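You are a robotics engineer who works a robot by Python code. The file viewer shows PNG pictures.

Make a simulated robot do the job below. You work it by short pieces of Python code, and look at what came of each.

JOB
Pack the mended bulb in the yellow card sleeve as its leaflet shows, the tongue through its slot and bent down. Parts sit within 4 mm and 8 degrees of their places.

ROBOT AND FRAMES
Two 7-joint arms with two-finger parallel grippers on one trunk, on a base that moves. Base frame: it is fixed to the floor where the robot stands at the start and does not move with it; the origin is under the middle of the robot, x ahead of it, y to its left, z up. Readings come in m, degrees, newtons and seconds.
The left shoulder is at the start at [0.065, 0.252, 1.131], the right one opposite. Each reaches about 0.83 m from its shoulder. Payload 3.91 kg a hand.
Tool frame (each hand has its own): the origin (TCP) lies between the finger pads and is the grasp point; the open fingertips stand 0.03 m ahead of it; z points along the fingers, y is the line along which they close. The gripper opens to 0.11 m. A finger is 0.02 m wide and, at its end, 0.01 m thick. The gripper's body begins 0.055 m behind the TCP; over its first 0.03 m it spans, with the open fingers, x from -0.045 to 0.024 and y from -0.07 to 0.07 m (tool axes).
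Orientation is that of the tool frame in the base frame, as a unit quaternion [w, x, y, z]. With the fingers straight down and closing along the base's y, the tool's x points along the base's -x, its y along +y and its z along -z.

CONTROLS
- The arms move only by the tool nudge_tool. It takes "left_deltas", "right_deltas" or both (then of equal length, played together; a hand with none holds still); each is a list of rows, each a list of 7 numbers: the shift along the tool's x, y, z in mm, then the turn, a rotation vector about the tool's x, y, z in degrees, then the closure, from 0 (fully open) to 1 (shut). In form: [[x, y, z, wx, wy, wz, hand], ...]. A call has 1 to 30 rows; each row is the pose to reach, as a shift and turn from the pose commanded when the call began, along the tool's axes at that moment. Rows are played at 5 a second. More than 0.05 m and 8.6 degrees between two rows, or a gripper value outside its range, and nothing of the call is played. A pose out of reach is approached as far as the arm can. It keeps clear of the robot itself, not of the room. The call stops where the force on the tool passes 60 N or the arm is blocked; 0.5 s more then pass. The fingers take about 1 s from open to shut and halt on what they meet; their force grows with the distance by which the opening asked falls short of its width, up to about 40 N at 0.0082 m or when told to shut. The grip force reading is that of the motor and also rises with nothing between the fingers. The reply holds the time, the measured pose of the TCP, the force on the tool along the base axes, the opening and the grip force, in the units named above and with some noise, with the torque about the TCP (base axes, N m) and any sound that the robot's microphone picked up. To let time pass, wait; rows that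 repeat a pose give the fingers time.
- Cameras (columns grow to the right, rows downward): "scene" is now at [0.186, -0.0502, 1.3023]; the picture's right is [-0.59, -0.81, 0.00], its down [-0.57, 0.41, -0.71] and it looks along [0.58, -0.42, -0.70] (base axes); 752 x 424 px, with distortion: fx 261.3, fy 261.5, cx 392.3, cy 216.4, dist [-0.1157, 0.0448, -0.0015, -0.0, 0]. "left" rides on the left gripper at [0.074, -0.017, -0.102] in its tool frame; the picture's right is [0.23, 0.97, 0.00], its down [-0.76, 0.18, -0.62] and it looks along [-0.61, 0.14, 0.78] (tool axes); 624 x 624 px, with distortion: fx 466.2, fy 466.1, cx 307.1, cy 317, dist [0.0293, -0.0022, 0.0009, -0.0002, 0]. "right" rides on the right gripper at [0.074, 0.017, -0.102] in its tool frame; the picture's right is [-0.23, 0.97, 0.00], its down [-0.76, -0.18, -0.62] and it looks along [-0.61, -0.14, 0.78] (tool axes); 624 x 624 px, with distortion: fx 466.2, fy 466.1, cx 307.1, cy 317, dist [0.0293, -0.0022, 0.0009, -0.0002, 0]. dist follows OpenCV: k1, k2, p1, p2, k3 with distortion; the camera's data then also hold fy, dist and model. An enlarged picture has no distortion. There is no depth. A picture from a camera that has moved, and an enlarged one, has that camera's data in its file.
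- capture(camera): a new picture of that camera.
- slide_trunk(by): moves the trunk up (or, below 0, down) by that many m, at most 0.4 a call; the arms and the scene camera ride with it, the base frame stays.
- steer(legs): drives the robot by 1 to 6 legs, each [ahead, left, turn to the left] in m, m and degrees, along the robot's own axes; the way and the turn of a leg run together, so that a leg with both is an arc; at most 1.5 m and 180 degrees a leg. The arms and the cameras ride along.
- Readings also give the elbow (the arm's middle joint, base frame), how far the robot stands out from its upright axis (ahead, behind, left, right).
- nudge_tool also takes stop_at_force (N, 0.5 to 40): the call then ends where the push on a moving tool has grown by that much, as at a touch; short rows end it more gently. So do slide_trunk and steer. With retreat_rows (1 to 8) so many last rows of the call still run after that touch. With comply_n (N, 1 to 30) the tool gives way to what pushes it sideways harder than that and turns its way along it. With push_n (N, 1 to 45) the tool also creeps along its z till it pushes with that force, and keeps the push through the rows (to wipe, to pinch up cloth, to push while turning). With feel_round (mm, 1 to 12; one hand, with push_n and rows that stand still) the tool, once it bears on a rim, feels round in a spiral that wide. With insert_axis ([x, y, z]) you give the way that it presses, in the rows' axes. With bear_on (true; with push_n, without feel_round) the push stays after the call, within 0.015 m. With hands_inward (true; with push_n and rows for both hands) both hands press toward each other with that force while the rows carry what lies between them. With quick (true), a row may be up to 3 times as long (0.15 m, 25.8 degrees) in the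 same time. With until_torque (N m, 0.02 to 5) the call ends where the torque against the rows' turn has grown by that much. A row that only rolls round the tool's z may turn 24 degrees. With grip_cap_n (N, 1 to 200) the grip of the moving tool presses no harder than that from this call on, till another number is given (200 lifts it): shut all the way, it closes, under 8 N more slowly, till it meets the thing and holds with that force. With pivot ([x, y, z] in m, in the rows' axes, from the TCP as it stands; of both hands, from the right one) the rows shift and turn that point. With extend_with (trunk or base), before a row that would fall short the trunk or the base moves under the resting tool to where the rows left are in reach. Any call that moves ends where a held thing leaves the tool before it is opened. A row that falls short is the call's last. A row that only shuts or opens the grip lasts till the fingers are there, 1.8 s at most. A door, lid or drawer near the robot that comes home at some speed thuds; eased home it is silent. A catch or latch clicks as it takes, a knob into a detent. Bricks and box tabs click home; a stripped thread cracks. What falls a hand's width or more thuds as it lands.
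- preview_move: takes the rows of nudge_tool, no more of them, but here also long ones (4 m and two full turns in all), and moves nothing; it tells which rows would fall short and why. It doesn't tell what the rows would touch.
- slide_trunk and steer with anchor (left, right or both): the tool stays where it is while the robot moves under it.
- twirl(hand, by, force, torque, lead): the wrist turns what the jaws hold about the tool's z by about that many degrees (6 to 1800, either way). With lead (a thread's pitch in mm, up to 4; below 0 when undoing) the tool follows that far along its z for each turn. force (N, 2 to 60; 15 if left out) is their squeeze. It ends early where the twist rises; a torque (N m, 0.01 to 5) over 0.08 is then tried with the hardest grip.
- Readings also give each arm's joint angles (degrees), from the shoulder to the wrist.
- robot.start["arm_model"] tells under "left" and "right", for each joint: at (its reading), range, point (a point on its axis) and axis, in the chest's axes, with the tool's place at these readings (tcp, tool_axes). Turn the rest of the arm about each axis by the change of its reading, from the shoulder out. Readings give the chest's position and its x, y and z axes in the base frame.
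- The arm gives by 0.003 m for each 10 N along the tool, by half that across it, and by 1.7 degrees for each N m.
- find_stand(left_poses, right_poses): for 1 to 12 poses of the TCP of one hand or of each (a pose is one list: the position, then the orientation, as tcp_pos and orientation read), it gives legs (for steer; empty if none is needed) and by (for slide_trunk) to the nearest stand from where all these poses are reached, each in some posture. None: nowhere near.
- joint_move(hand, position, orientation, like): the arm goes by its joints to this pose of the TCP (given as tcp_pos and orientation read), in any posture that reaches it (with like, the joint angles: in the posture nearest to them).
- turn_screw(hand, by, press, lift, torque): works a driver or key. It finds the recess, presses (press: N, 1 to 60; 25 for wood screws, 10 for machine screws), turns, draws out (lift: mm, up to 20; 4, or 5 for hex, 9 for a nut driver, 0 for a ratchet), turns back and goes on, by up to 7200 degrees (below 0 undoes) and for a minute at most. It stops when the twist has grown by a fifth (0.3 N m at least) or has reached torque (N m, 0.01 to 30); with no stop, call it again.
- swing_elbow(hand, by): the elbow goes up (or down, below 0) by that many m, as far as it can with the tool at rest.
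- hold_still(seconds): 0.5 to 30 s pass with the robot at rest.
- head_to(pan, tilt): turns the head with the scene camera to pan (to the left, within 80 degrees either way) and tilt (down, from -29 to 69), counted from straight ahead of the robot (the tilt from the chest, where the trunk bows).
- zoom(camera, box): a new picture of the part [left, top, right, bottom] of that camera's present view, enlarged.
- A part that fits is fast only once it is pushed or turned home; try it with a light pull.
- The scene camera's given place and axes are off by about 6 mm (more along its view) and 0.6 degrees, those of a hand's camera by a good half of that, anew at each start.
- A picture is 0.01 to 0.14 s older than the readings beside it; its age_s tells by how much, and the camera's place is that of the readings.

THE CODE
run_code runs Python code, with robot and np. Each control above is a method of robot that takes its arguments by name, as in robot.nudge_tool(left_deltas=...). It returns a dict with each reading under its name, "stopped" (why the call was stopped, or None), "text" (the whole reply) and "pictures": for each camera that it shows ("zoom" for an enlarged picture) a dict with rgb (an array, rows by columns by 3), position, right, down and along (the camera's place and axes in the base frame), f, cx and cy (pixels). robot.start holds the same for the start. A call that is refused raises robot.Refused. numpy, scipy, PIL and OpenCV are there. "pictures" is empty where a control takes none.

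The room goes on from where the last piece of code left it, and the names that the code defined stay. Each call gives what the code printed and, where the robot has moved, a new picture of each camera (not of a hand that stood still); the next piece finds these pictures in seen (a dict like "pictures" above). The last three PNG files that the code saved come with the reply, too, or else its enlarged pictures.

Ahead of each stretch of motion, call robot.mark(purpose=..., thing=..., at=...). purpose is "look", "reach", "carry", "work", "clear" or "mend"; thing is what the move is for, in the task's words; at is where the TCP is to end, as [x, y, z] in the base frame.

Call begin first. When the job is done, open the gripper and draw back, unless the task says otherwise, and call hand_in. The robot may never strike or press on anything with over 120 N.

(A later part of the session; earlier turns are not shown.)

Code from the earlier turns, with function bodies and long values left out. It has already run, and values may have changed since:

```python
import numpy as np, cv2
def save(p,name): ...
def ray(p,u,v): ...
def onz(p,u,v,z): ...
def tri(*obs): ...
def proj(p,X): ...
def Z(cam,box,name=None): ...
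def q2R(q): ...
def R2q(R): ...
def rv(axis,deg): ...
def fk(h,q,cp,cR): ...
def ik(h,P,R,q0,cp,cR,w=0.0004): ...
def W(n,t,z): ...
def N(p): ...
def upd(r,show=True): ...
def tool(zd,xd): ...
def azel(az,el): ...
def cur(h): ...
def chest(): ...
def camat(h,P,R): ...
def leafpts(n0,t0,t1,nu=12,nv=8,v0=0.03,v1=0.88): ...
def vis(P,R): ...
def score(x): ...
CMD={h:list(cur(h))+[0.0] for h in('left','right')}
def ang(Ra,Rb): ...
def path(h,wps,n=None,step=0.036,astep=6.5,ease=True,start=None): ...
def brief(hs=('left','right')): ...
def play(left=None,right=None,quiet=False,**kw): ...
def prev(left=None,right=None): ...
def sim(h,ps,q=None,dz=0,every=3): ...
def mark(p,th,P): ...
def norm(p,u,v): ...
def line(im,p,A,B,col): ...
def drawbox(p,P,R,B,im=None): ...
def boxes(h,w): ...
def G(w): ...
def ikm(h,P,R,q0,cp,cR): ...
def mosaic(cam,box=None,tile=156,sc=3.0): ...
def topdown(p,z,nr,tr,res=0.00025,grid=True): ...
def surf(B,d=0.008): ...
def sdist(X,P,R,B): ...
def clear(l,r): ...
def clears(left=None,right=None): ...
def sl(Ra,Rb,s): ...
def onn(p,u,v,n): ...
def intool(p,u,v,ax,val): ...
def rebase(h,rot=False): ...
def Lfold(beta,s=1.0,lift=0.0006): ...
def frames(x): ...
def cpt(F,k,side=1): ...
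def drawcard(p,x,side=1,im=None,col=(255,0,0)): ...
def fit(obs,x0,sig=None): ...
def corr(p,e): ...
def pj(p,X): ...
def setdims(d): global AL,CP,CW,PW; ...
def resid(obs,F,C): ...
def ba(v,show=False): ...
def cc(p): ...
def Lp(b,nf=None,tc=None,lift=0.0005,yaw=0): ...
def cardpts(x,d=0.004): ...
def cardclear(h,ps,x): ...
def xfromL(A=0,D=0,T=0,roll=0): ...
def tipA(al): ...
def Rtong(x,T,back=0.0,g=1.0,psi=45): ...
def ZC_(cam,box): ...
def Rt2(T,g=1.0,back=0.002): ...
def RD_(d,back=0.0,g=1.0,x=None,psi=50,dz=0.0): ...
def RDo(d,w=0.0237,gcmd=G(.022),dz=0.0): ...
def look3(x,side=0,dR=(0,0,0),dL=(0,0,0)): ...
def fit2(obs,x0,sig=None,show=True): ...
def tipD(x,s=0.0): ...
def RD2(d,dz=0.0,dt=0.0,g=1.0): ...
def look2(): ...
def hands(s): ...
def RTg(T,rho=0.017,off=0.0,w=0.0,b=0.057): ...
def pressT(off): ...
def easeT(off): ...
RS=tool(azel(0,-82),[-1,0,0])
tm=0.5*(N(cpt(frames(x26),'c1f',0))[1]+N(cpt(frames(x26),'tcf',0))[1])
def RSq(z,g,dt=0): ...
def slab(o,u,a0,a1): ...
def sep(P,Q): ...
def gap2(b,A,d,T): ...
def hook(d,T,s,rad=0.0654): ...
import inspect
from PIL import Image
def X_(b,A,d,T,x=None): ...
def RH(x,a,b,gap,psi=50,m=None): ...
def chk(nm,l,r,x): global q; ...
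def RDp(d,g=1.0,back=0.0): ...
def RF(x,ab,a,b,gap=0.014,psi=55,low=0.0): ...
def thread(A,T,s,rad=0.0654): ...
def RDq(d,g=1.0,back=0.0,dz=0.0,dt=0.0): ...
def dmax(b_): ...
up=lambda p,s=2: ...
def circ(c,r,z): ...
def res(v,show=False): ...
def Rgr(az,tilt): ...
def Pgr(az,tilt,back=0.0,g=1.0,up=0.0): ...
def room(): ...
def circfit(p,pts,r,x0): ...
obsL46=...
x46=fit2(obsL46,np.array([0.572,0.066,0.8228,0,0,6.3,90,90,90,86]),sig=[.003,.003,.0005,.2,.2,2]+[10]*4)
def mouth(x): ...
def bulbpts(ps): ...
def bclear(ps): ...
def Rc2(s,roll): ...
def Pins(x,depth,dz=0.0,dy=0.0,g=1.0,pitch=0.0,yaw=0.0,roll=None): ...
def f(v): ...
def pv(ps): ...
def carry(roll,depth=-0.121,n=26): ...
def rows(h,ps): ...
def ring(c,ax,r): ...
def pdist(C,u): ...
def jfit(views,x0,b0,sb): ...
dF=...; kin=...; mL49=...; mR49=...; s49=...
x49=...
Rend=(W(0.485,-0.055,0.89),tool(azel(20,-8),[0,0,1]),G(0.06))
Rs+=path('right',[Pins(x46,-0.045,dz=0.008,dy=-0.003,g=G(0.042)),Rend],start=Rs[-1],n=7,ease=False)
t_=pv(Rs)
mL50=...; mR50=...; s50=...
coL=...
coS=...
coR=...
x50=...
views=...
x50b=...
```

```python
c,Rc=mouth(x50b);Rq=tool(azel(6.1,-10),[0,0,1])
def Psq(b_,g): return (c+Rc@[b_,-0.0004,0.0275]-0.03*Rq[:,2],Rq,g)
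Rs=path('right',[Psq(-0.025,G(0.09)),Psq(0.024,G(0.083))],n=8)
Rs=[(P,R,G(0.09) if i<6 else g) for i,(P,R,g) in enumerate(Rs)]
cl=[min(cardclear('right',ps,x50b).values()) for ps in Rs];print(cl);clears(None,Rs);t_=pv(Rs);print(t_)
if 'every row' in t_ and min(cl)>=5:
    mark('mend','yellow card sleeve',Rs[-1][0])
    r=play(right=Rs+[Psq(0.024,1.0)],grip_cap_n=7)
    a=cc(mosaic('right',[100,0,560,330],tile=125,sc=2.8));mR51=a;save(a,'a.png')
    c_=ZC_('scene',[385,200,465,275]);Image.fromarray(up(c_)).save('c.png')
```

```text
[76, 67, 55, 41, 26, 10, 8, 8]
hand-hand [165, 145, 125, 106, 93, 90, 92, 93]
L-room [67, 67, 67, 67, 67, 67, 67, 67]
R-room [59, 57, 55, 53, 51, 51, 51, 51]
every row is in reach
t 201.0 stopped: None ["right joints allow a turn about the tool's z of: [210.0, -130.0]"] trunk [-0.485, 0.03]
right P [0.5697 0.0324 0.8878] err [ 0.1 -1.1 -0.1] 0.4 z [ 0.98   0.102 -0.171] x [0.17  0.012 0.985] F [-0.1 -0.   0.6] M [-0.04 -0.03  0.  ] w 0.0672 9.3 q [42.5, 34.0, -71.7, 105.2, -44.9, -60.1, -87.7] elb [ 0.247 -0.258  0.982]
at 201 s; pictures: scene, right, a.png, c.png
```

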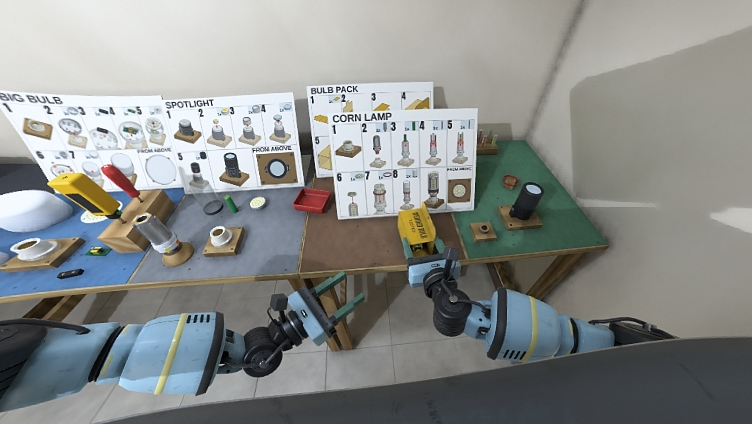

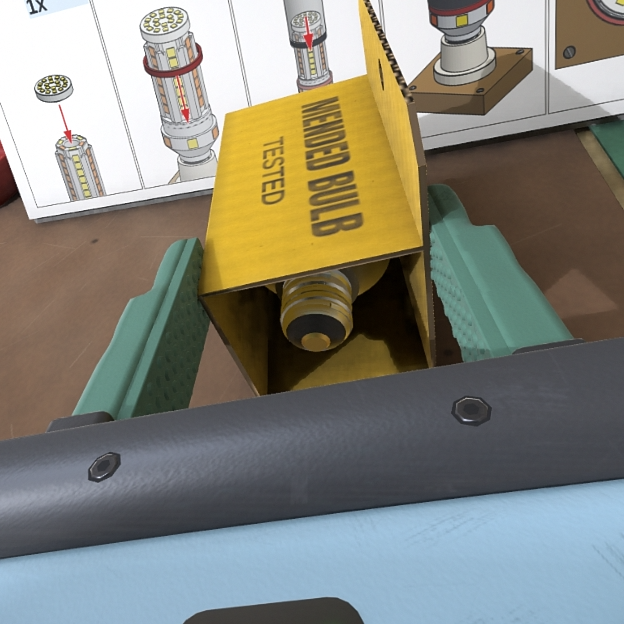

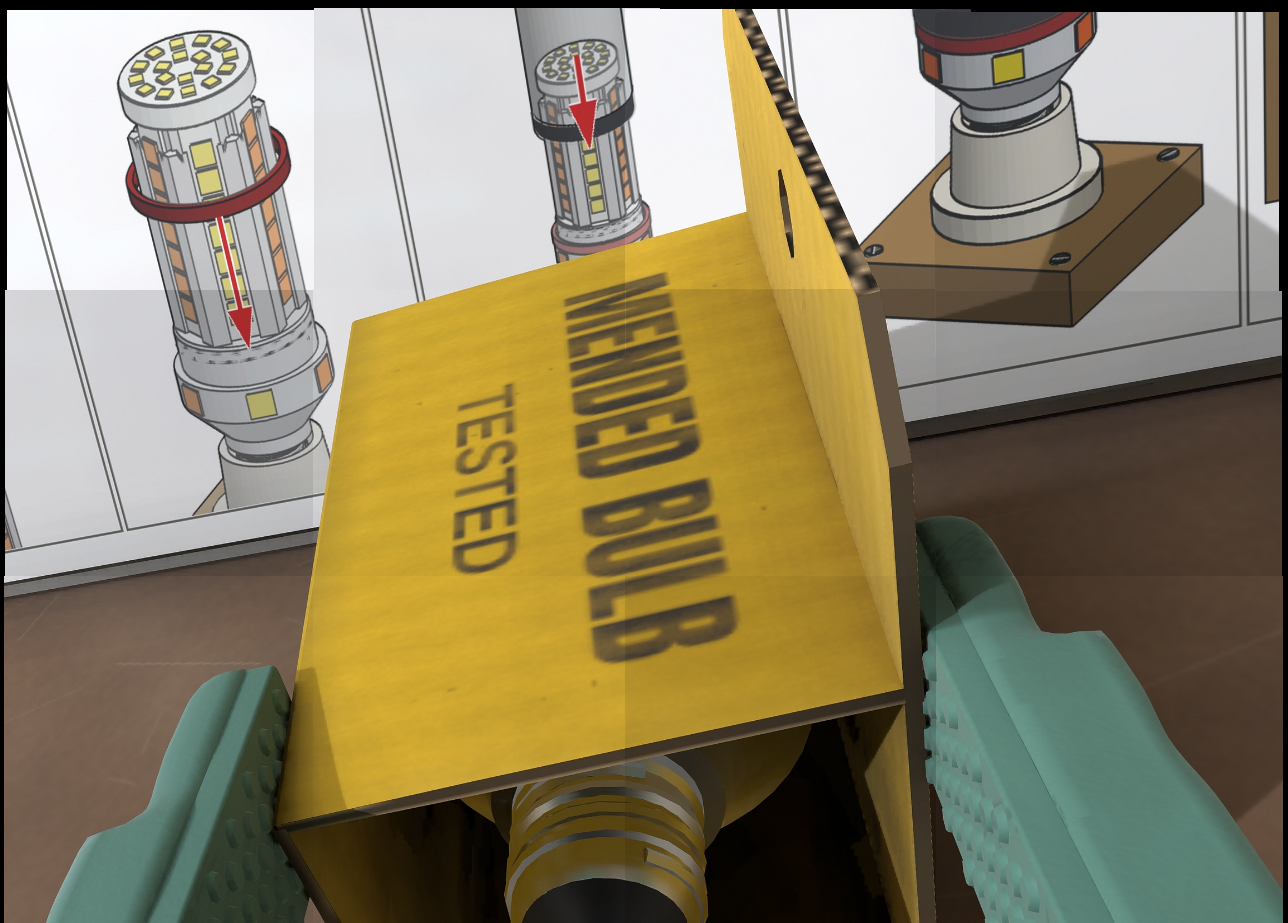

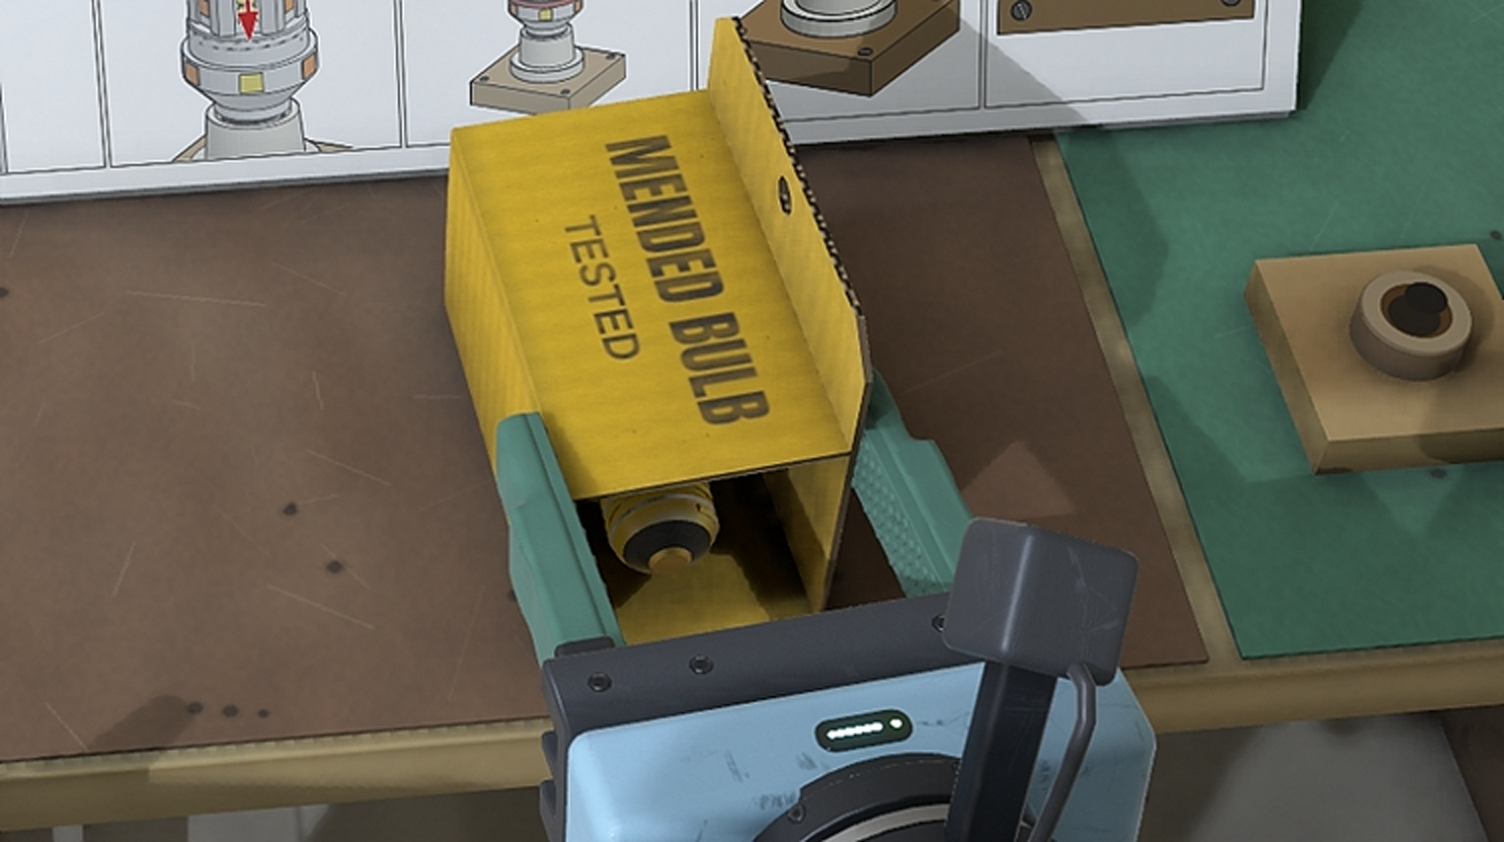

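```python
a=cc(mosaic('right',[180,150,460,410],tile=104,sc=4.5));mR52=a;save(a,'a.png')
b=cc(mosaic('left',[140,0,400,220],tile=104,sc=4.5));mL52=b;save(b,'b.png')
c_=ZC_('scene',[385,200,465,275]);s52=c_;Image.fromarray(up(c_)).save('c.png')
```

```text
at 201 s; pictures: a.png, b.png, c.png
```

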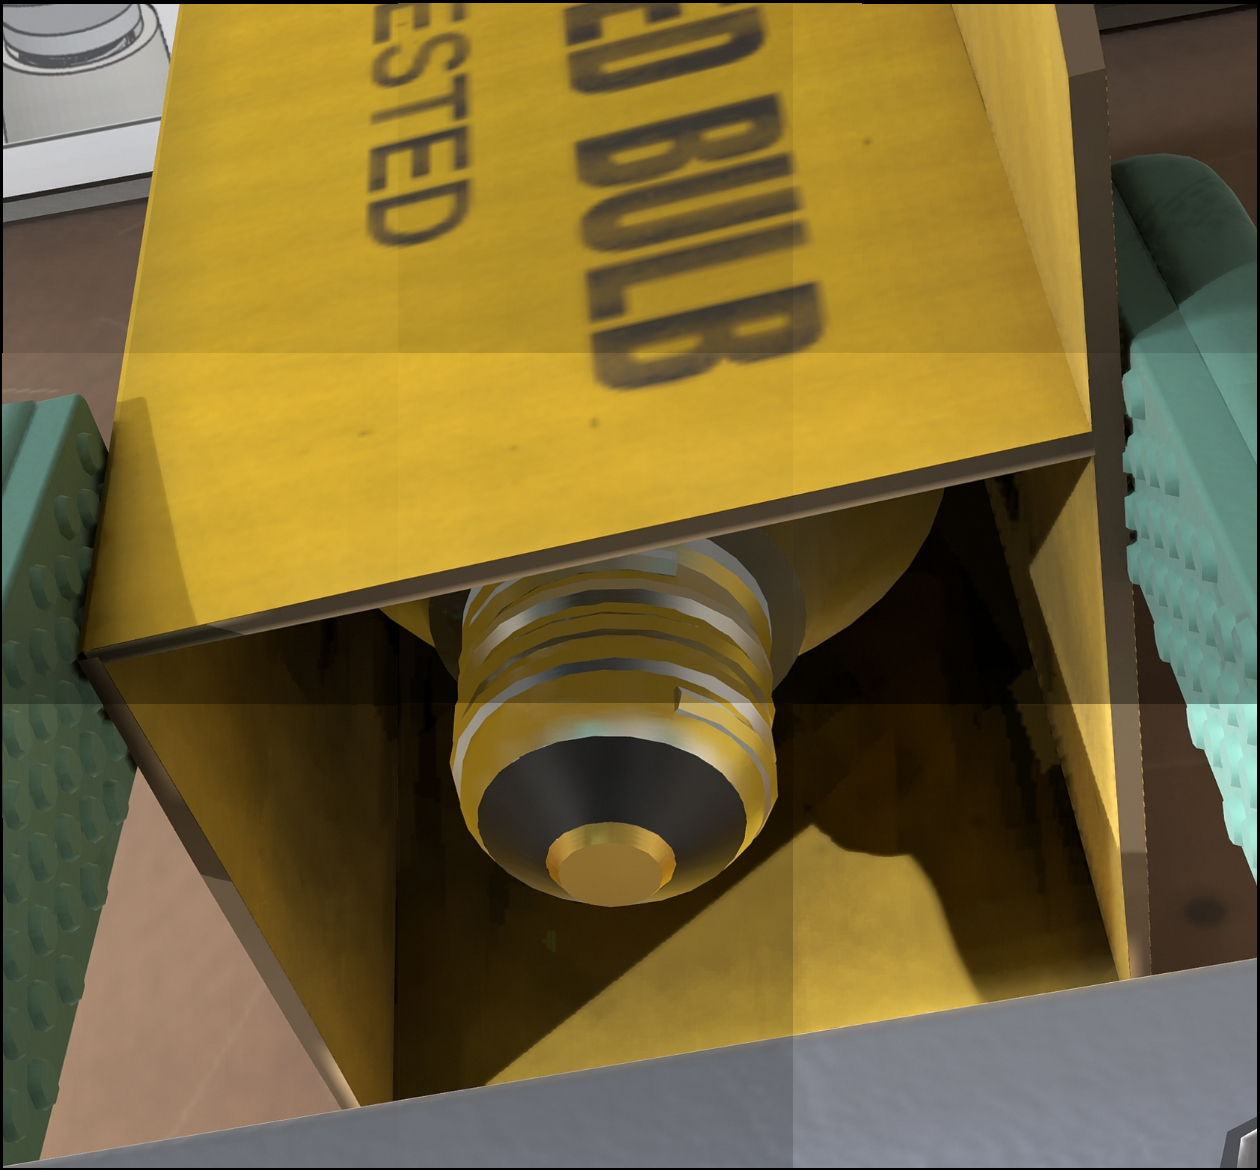

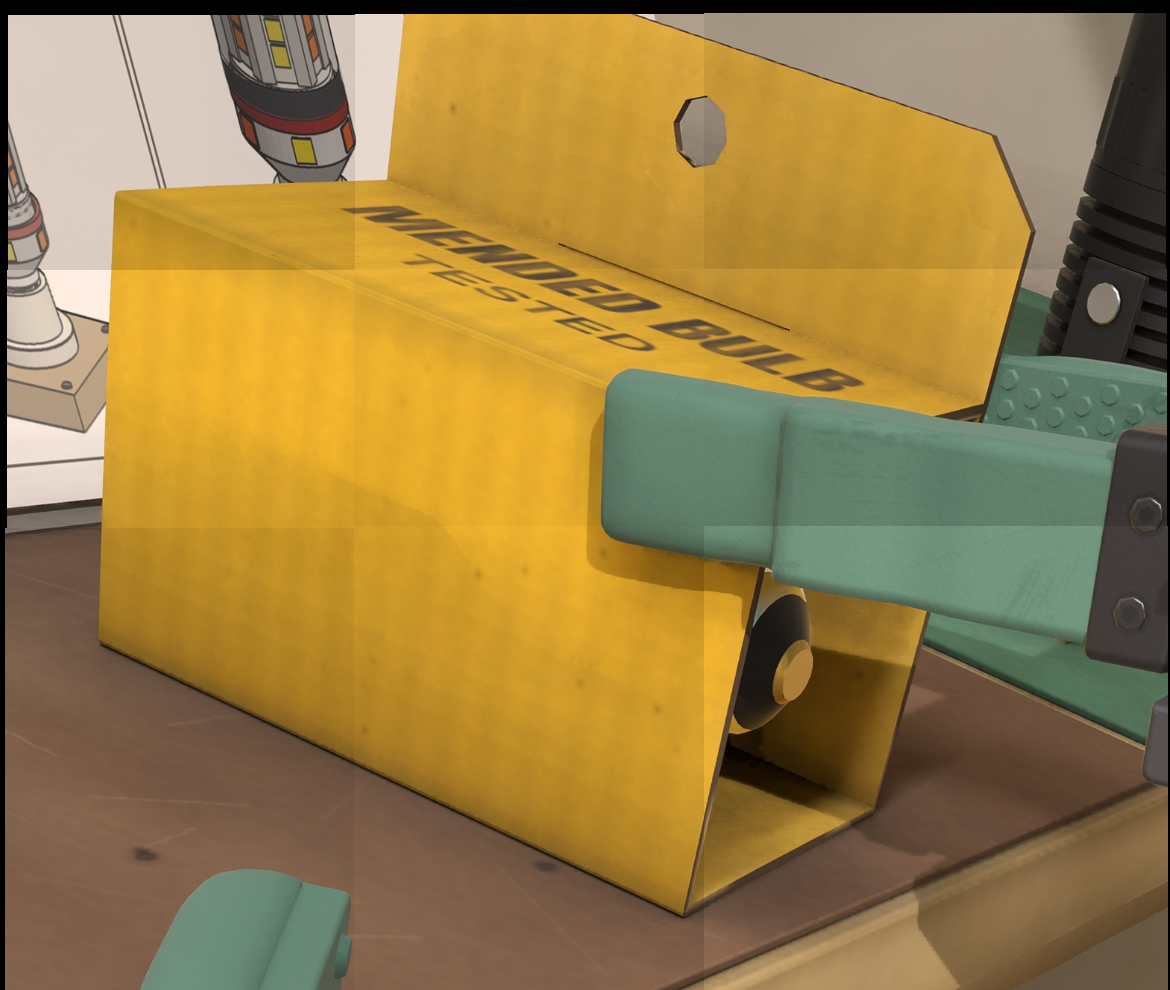

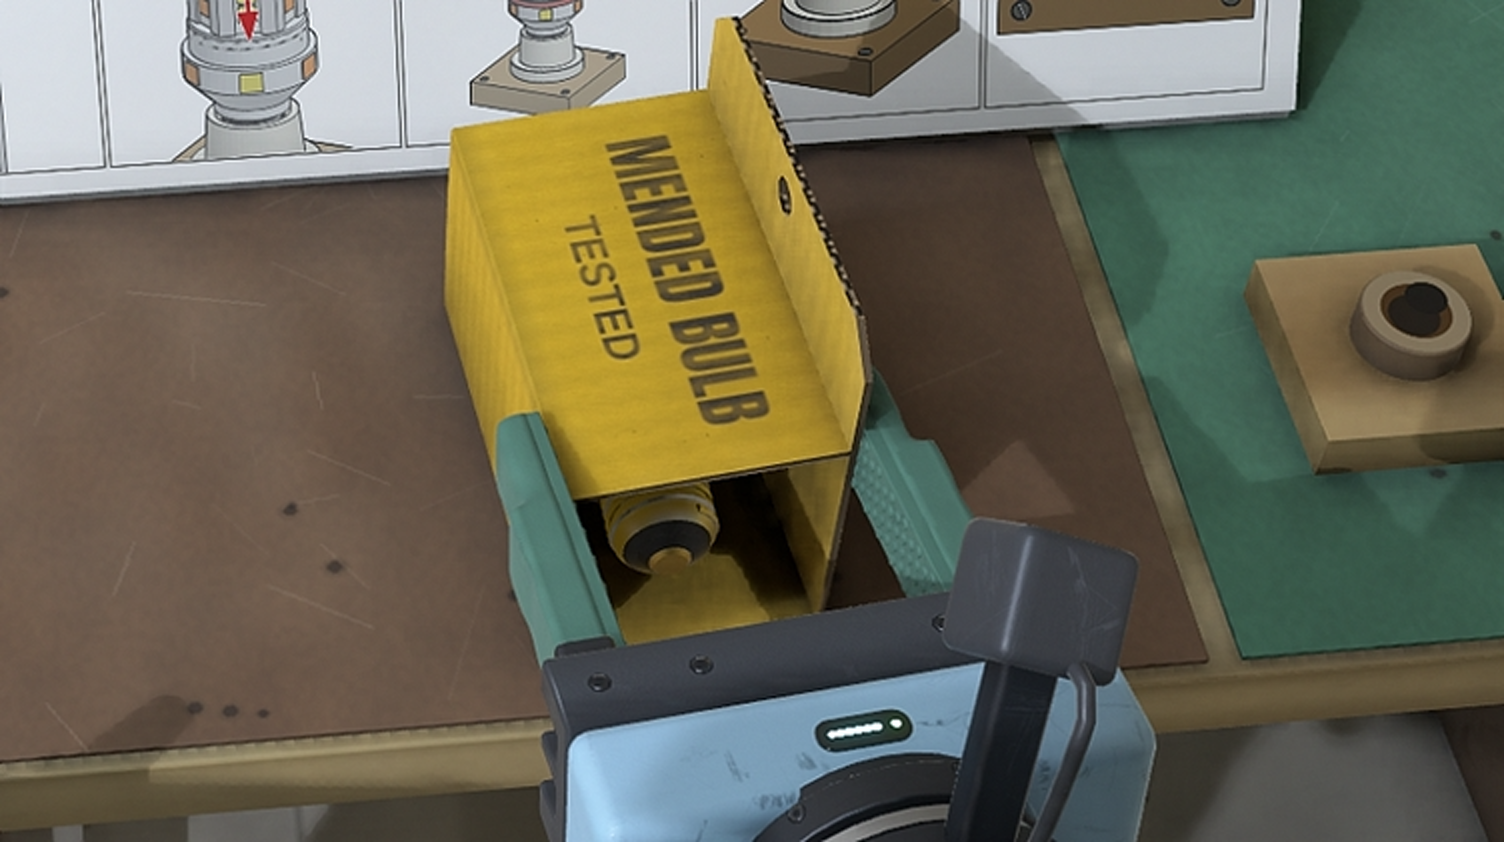

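```python
coL=[('c2f',(685,913),0),('c3f',(873,811),0),('af',(983,404),-1),('ab',(387,180),-1),('c1b',(116,192),-1),('c2b',(99,642),-1),('fr',(1030,232),1),('fr2',(992,136),1),(('c1f','c2f'),(761,568),-1)]
coS=[('af',(850,453),-1),('c1b',(453,129),-1),('c2b',(444,303),-1),('ab',(708,90),-1),('br2',(718,18),1)]
coR=[('c1f',(91,659),0),('af',(1092,432),-1),('af',(1094,456),1),('fr',(1069,77),1),('fr',(1105,69),-1),(('c1f','c1b'),(180,5),-1),(('c1f','c2f'),(342,1108),-1),(('c1f','c2f'),(360,1106),1),(('c3f','fr'),(1130,978),1),(('c3f','fr'),(1151,974),-1),(('c2f','c2b'),(393,1098),1)]
views=[(mL52,1,0.7,coL,dict(tip=(798,673))),(s52,2,0.6,coS,dict(tip=(672,564))),(mR52,1,0.4,coR,dict(tip=(610,874),bk=[(478,815),(500,775),(560,742),(612,736),(680,752),(735,792),(746,825)],nk=[(429,620),(440,662),(790,565),(806,620),(798,660)],sh=[(381,609),(425,641),(943,490),(893,586),(810,652)]))]
x52,b52=jfit(views,X_(89.7,90,90.2,86,x50b),[0.004,0,-0.0024,0,0,0.0294,0.106,0.0452,0.008,0.026,0.016],[.005,.005,.003,3,1,.0003,.001,.0005,.002,.0005,.0004])
```

```text
sleeve [0.5729 0.0659 0.8224] [-0.2  0.   6.1 89.7 89.4 90.4 86. ]
bulb depth,y,z [ 2.9 -0.5 -2.2] yaw,pitch [-4.6 -0.1] R,L,s1,rho,sn,rn [ 29.1 106.   45.5   8.   26.1  15.8] rms 0.88 max 6.0
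at 201 s; pictures: none, as the robot has not moved
```

```python
def Pcap(x,b_,y,z,g):
    c,Rc=mouth(x);R=tool(azel(x[5]+0.15,-10),[0,0,1]);return (c+Rc@[b_,y,z]-0.03*R[:,2],R,g)
P0,R0,_=CMD['right']
Rs=[(P0,R0,G(0.082))]
Rs+=[Pcap(x52,b_,y,z,G(g_)) for b_,y,z,g_ in((0.017,0.0005,0.027,0.082),(0.003,0.0005,0.025,0.082),(-0.011,0.001,0.02,0.08),(-0.018,0.001,0.012,0.066),(-0.019,0.0015,0.004,0.05),(-0.015,0.0017,0.0015,0.038),(-0.009,0.0017,0.0,0.038),(-0.006,0.0017,-0.001,0.038))]
print([min(cardclear('right',ps,x52).values()) for ps in Rs]);clears(None,Rs)
mark('mend','mended bulb',Pcap(x52,0.019,0,-0.003,1)[0])
r=play(right=Rs)
a=cc(mosaic('right',[170,60,460,340],tile=104,sc=4.2));mR53=a;save(a,'a.png')
c_=ZC_('scene',[385,200,465,275]);s53=c_;Image.fromarray(up(c_)).save('c.png')
def tipkin(x):
    P,R=cur('right');c,Rc=mouth(x);return Rc.T@(P+0.03*R[:,2]-c)
print(np.round(tipkin(x52)*1000,1))
```

```text
[8, 8, 8, 11, 16, 17, 14, 8, 5]
hand-hand [93, 93, 93, 93, 93, 92, 92, 92, 92]
L-room [67, 67, 67, 67, 67, 67, 67, 67, 67]
R-room [51, 50, 48, 43, 35, 27, 25, 23, 22]
t 203.5 stopped: None ["right joints allow a turn about the tool's z of: [240.0, -130.0]"] trunk [-0.485, 0.03]
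right P [0.5409 0.0315 0.8599] err [0.1 0.  0.5] 0.3 z [ 0.979  0.106 -0.172] x [0.172 0.014 0.985] F [-0.  -0.5 -0.3] M [ 0.02 -0.03 -0.01] w 0.0583 0.2 q [39.2, 34.4, -74.1, 104.4, -50.6, -61.1, -83.3] elb [ 0.234 -0.258  0.97 ]
[-5.9  1.7 -0.4]
at 205 s; pictures: scene, right, a.png, c.png
```

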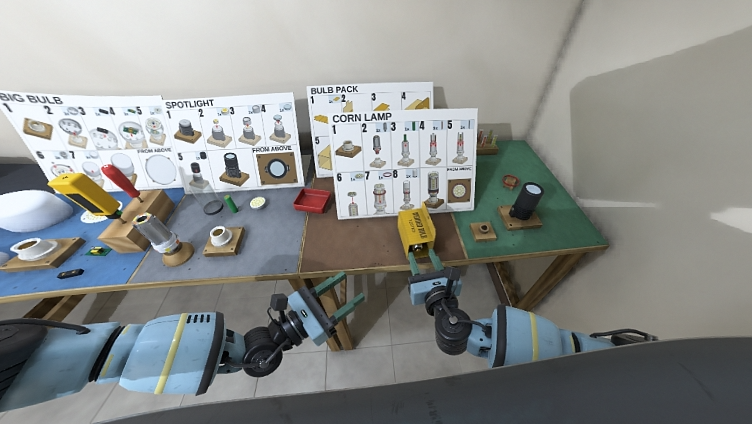

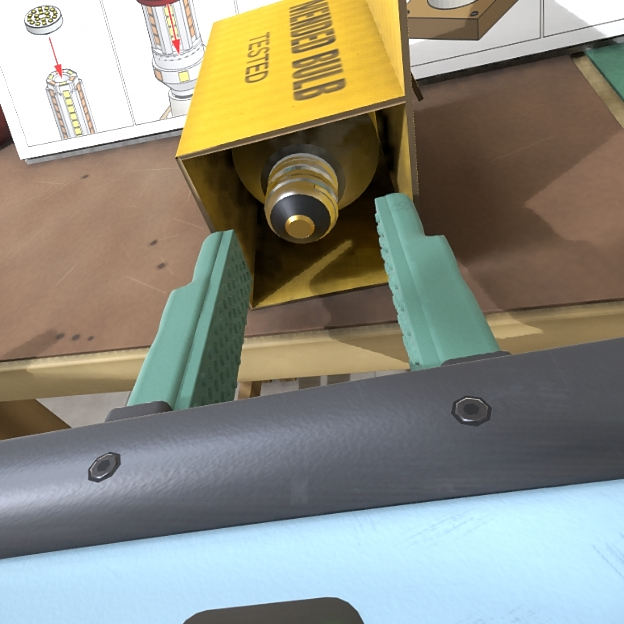

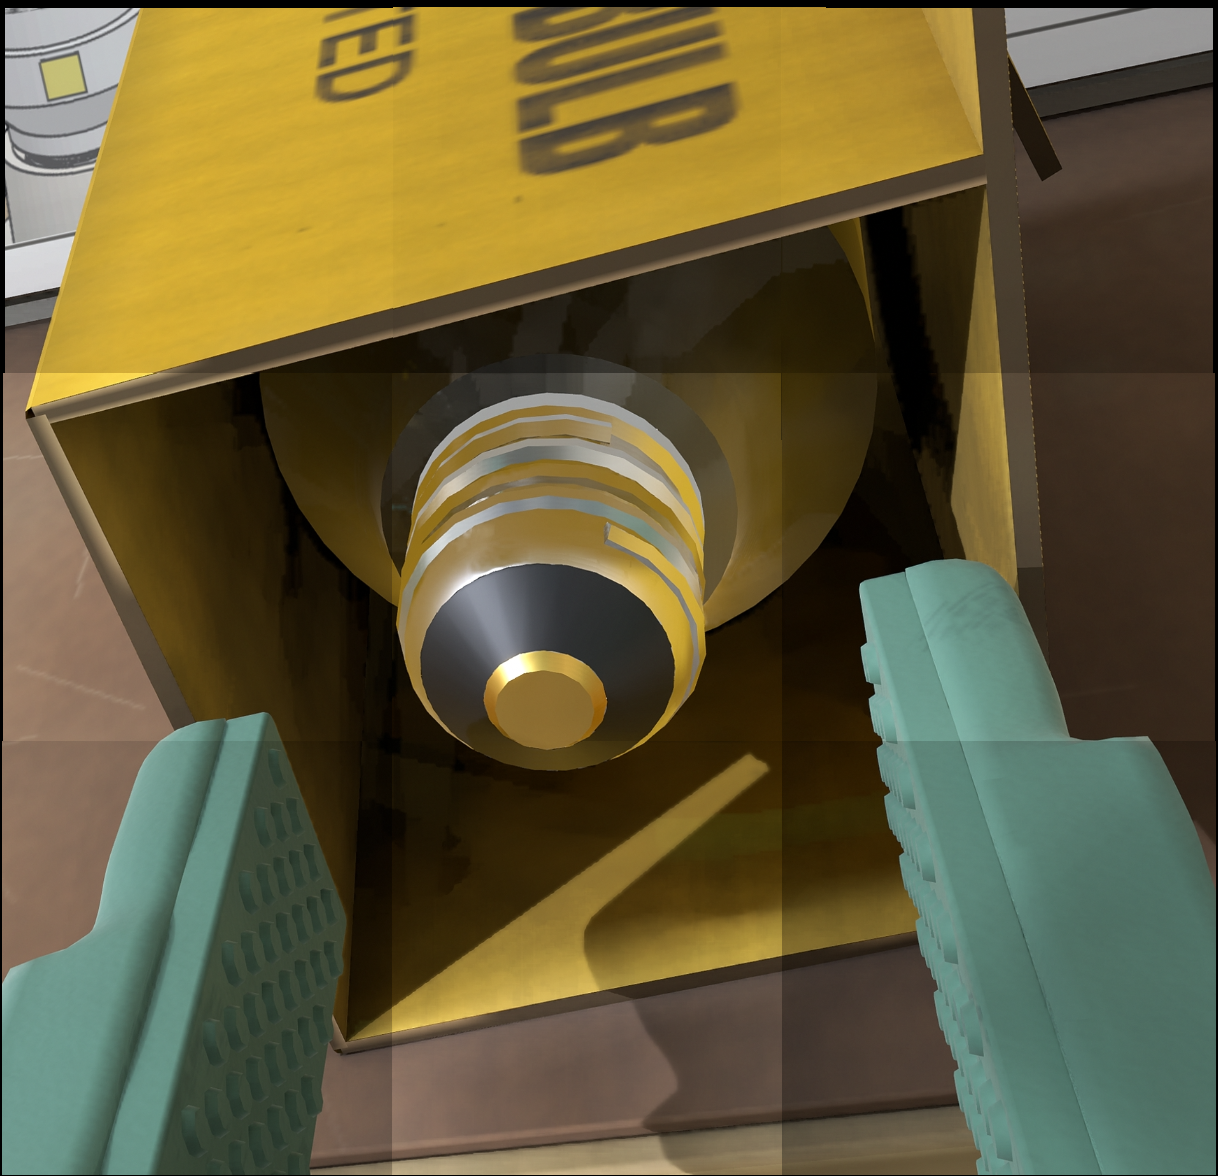

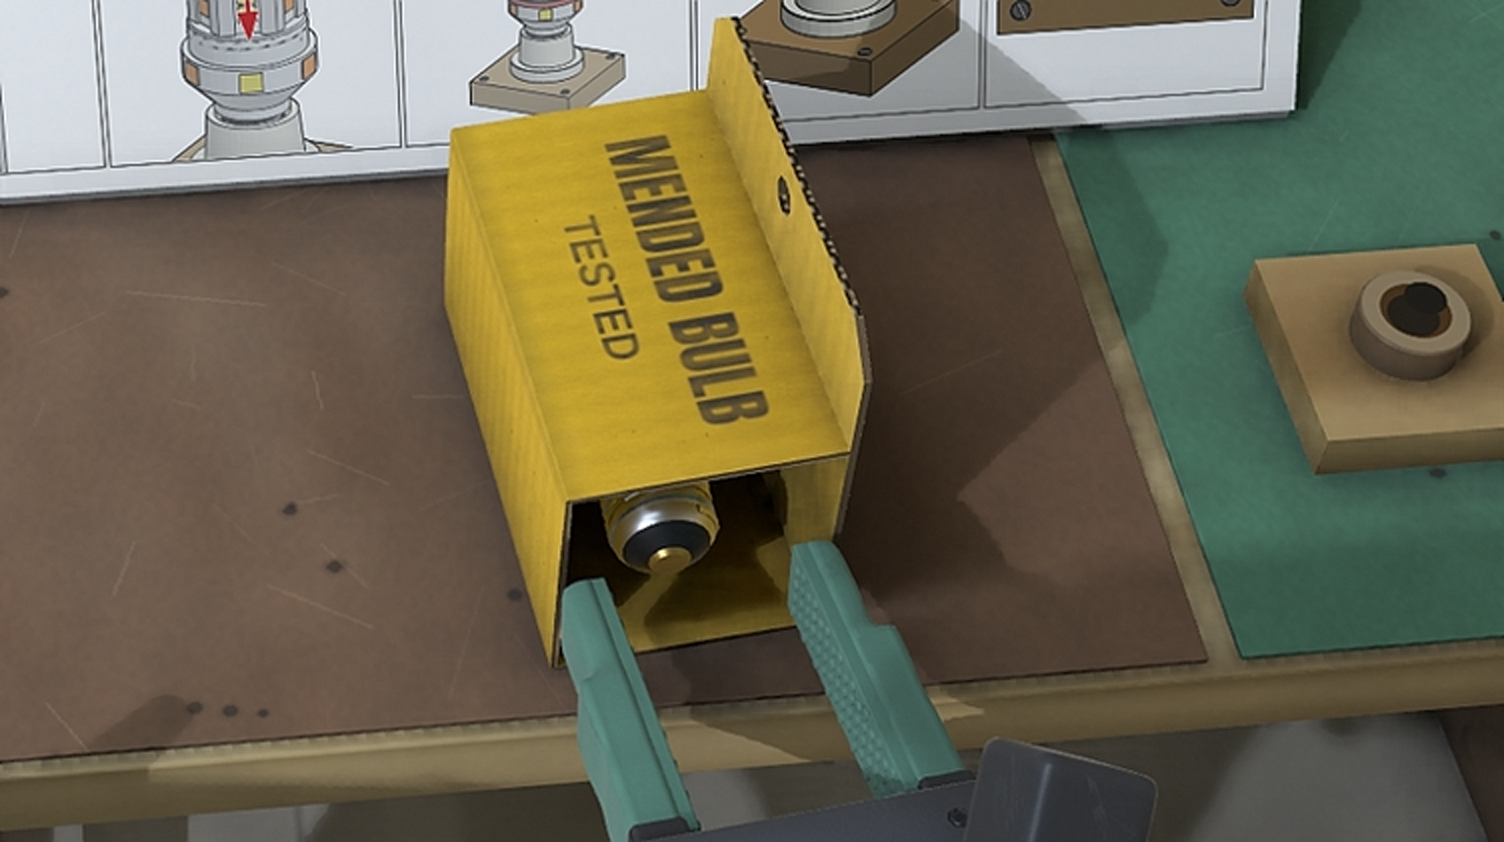

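```python
coR=[('c1f',(39,416),0),('c2f',(343,1046),0),('af',(983,154),-1),('af',(986,184),1),(('c1f','c1b'),(140,9),-1),(('c3f','fr'),(971,8),1),(('c3f','fr'),(1004,8),-1),(('c3f','fr'),(1016,568),1),(('c3f','fr'),(1043,568),-1),(('c2f','c3f'),(916,931),1),('tf',(1061,169),-1),('tf',(1043,181),1)]
x53=fit2([(mL52,)+o for o in coL]+[(mR53,)+o for o in coR],X_(89.7,90,90.2,75,x52),sig=[.003,.003,.0005,.2,.2,2]+[10]*3+[20])
views=[(mL52,1,0.7,coL,dict(tip=(798,673))),(s53,2,0.6,coS+[('c1f',(570,503),0),('c2f',(556,666),0)],dict(tip=(672,564))),(mR53,1,0.4,coR,dict(tip=(545,709),bk=[(420,665),(445,600),(545,563),(640,593),(675,660)],nk=[(380,510),(420,400),(550,352),(690,400),(738,510)],sh=[(261,380),(290,500),(390,610),(832,230),(878,380),(835,540),(720,626)]))]
x53b,b53=jfit(views,x53,[0.004,0,-0.0024,-4,0,0.0294,0.106,0.0452,0.008,0.026,0.016],[.005,.005,.003,3,1,.0003,.001,.0005,.002,.0005,.0004])
print(np.round(tipkin(x53b)*1000,1))
```

```text
fit [0.5723 0.0652 0.8224] [-0.2 -0.   6.  89.7 89.3 90.2 69.9] res [ 0.2 -0.7 -0.1  0.1  0.1  0.3  0.4 -0.2 -0.3 -0.5  0.1  0.7  0.5  0.5
 -0.3 -0.  -0.4 -0.2  0.9  0.2 -0.2  0.1  0.6 -0.2 -1.9  0.5 -1.5  1.3
 -1.   1.5  0.8  0.3  1.1  0.7  0.5]
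sleeve [0.5727 0.0653 0.8224] [-0.2 -0.   6.1 89.6 89.4 90.5 70. ]
bulb depth,y,z [ 2.8 -0.3 -2.5] yaw,pitch [-4.5 -0.4] R,L,s1,rho,sn,rn [ 29.4 106.   45.    8.   26.4  16.1] rms 0.92 max 5.8
[-5.6  2.3 -0.3]
at 205 s; pictures: none, as the robot has not moved
```

```python
Rs=[Pcap(x53b,b_,y,z,G(g_)) for b_,y,z,g_ in((-0.011,0.001,0.001,0.07),(-0.014,-0.0005,0.004,0.102),(-0.014,-0.0014,0.007,0.102),(-0.009,-0.0014,0.0085,0.102),(0.002,-0.0014,0.0085,0.102),(0.02,-0.0014,0.0085,0.102),(0.04,-0.0014,0.0085,0.102),(0.054,-0.0014,0.0085,0.098),(0.06,-0.0014,0.0085,0.09))]
print([min(cardclear('right',ps,x53b).values()) for ps in Rs]);clears(None,Rs)
mark('mend','tongue of the yellow card sleeve',Rs[-1][0])
Rs+=[(Rs[-1][0],Rs[-1][1],G(0.076))]
r=play(right=Rs,grip_cap_n=12)
print(np.round(tipkin(x53b)*1000,1))
a=cc(mosaic('right',[90,100,560,420],tile=125,sc=2.8));mR54=a;save(a,'a.png')
```

```text
[9, 21, 21, 18, 17, 17, 9, 7, 3]
hand-hand [93, 90, 91, 91, 93, 96, 96, 97, 98]
L-room [67, 67, 67, 67, 67, 67, 67, 67, 67]
R-room [24, 27, 30, 32, 32, 32, 31, 19, 15]
t 207.8 stopped: None ["right joints allow a turn about the tool's z of: [210.0, -130.0]"] trunk [-0.485, 0.03]
right P [0.6049 0.0344 0.8686] err [-1.6 -0.4 -0.2] 0.4 z [ 0.98   0.104 -0.171] x [0.17  0.014 0.985] F [-0.3  0.2  0.3] M [0.06 0.   0.  ] w 0.0774 0.0 q [45.0, 30.6, -71.3, 95.4, -45.7, -54.7, -84.0] elb [ 0.259 -0.242  0.982]
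[58.4 -1.7  8.4]
at 208 s; pictures: scene, right, a.png
```

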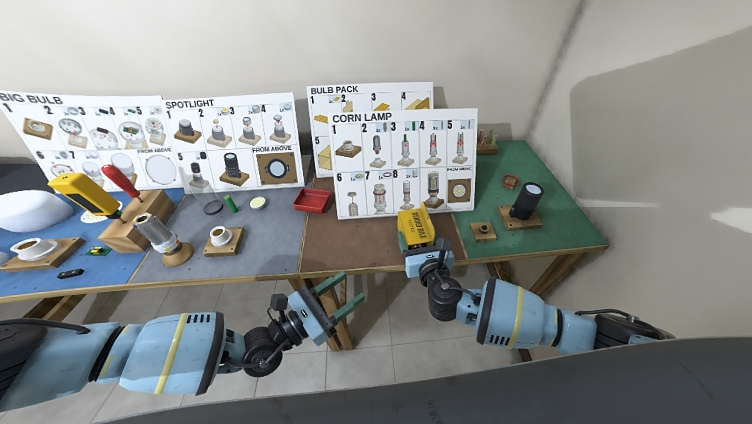

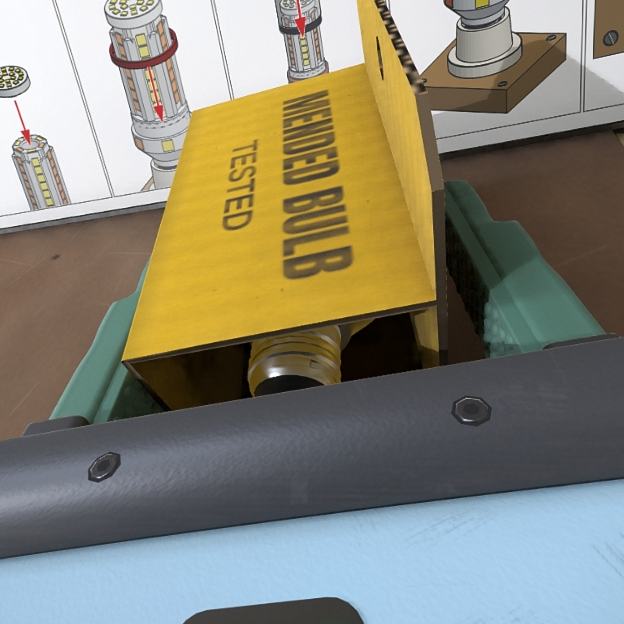

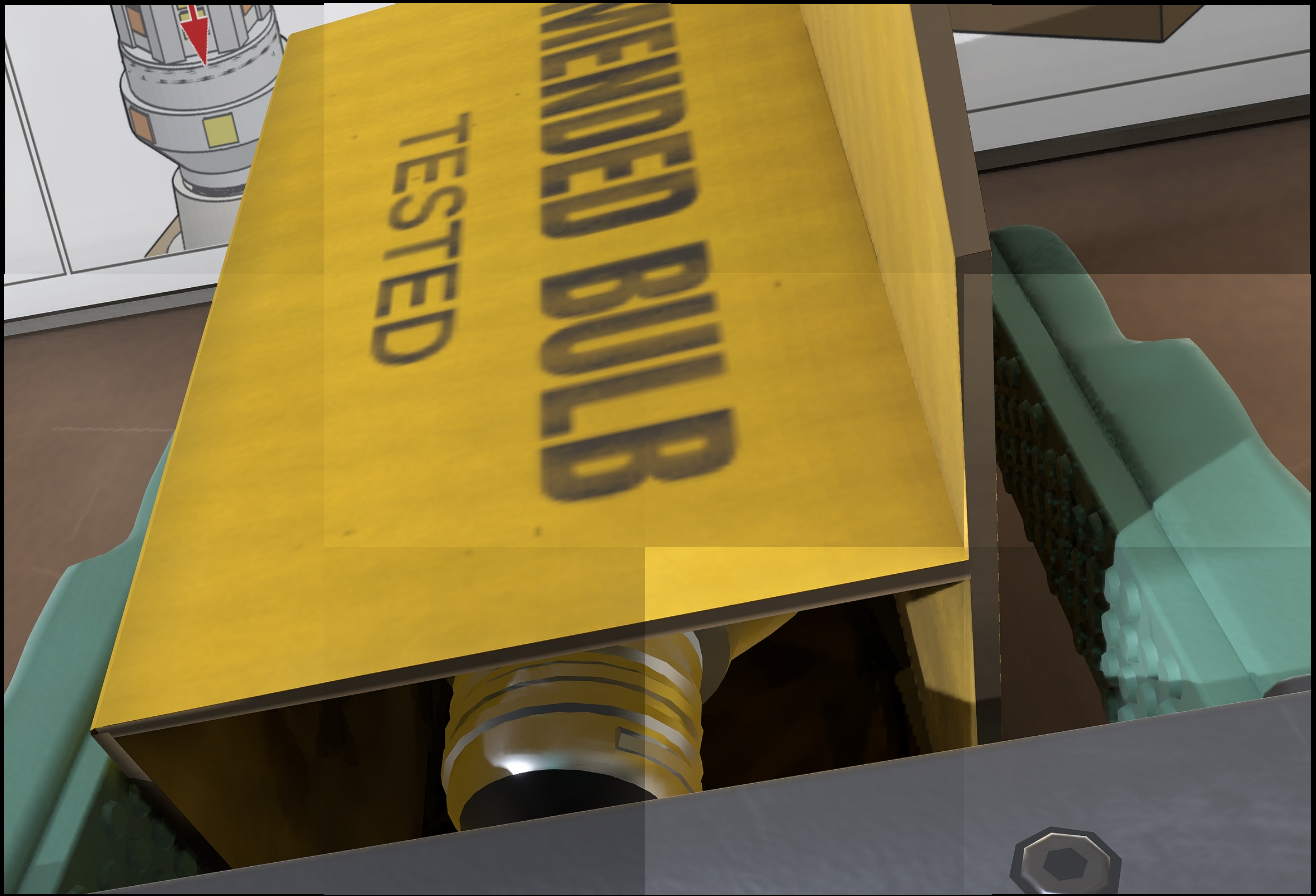

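```python
P0,R0,_=CMD['right']
r=play(right=[(P0,R0,G(0.063))],grip_cap_n=12)
r=upd(robot.hold_still(seconds=4),False);brief(['right'])
Rs=[(P0,R0,G(0.098))]+[Pcap(x53b,b_,y,z,G(g_)) for b_,y,z,g_ in((0.053,-0.0014,0.0085,0.098),(0.035,-0.0014,0.0085,0.098),(0.012,-0.0014,0.008,0.094),(-0.008,-0.001,0.006,0.088),(-0.017,0.0,0.003,0.068),(-0.018,0.001,0.0,0.045),(-0.014,0.0012,-0.0015,0.038),(-0.009,0.0012,-0.002,0.038),(-0.007,0.0012,-0.002,0.038))]
mark('mend','mended bulb',Pcap(x53b,0.019,0,-0.003,1)[0])
r=play(right=Rs)
a=cc(mosaic('right',[170,60,460,340],tile=104,sc=4.2));mR55=a;save(a,'a.png')
c_=ZC_('scene',[385,200,465,275]);s55=c_;Image.fromarray(up(c_)).save('c.png')
b=cc(mosaic('left',[140,0,400,220],tile=104,sc=4.5));mL55=b;save(b,'b.png')
print(np.round(tipkin(x53b)*1000,1))
```

```text
t 208.8 stopped: None ["right joints allow a turn about the tool's z of: [210.0, -130.0]"] trunk [-0.485, 0.03]
right P [0.6043 0.0346 0.8686] err [-2.2 -0.2 -0.2] 0.4 z [ 0.98   0.104 -0.169] x [0.169 0.013 0.986] F [-0.6  0.5  0.2] M [ 0.01  0.01 -0.02] w 0.0694 10.9 q [45.9, 30.9, -72.5, 95.7, -45.4, -55.4, -83.4] elb [ 0.265 -0.241  0.979]
right P [0.6044 0.0345 0.8686] err [-2.2 -0.3 -0.2] 0.4 z [ 0.98   0.106 -0.169] x [0.169 0.014 0.986] F [-1.  -0.4  0.7] M [ 0.03 -0.01 -0.02] w 0.0694 10.5 q [45.9, 30.9, -72.5, 95.6, -45.4, -55.4, -83.4] elb [ 0.265 -0.241  0.979]
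t 215.7 stopped: None ["right joints allow a turn about the tool's z of: [240.0, -130.0]"] trunk [-0.485, 0.03]
right P [0.5395 0.0309 0.8592] err [-0.2  0.7  0.9] 0.5 z [ 0.98   0.102 -0.172] x [0.172 0.012 0.985] F [ 0.1 -0.3 -0.7] M [0.02 0.01 0.03] w 0.072 0.1 q [38.7, 34.5, -73.8, 104.6, -50.9, -61.0, -83.4] elb [ 0.23 -0.26  0.97]
[-7.1  1.8 -1. ]
at 218 s; pictures: scene, right, a.png, c.png, b.png
```

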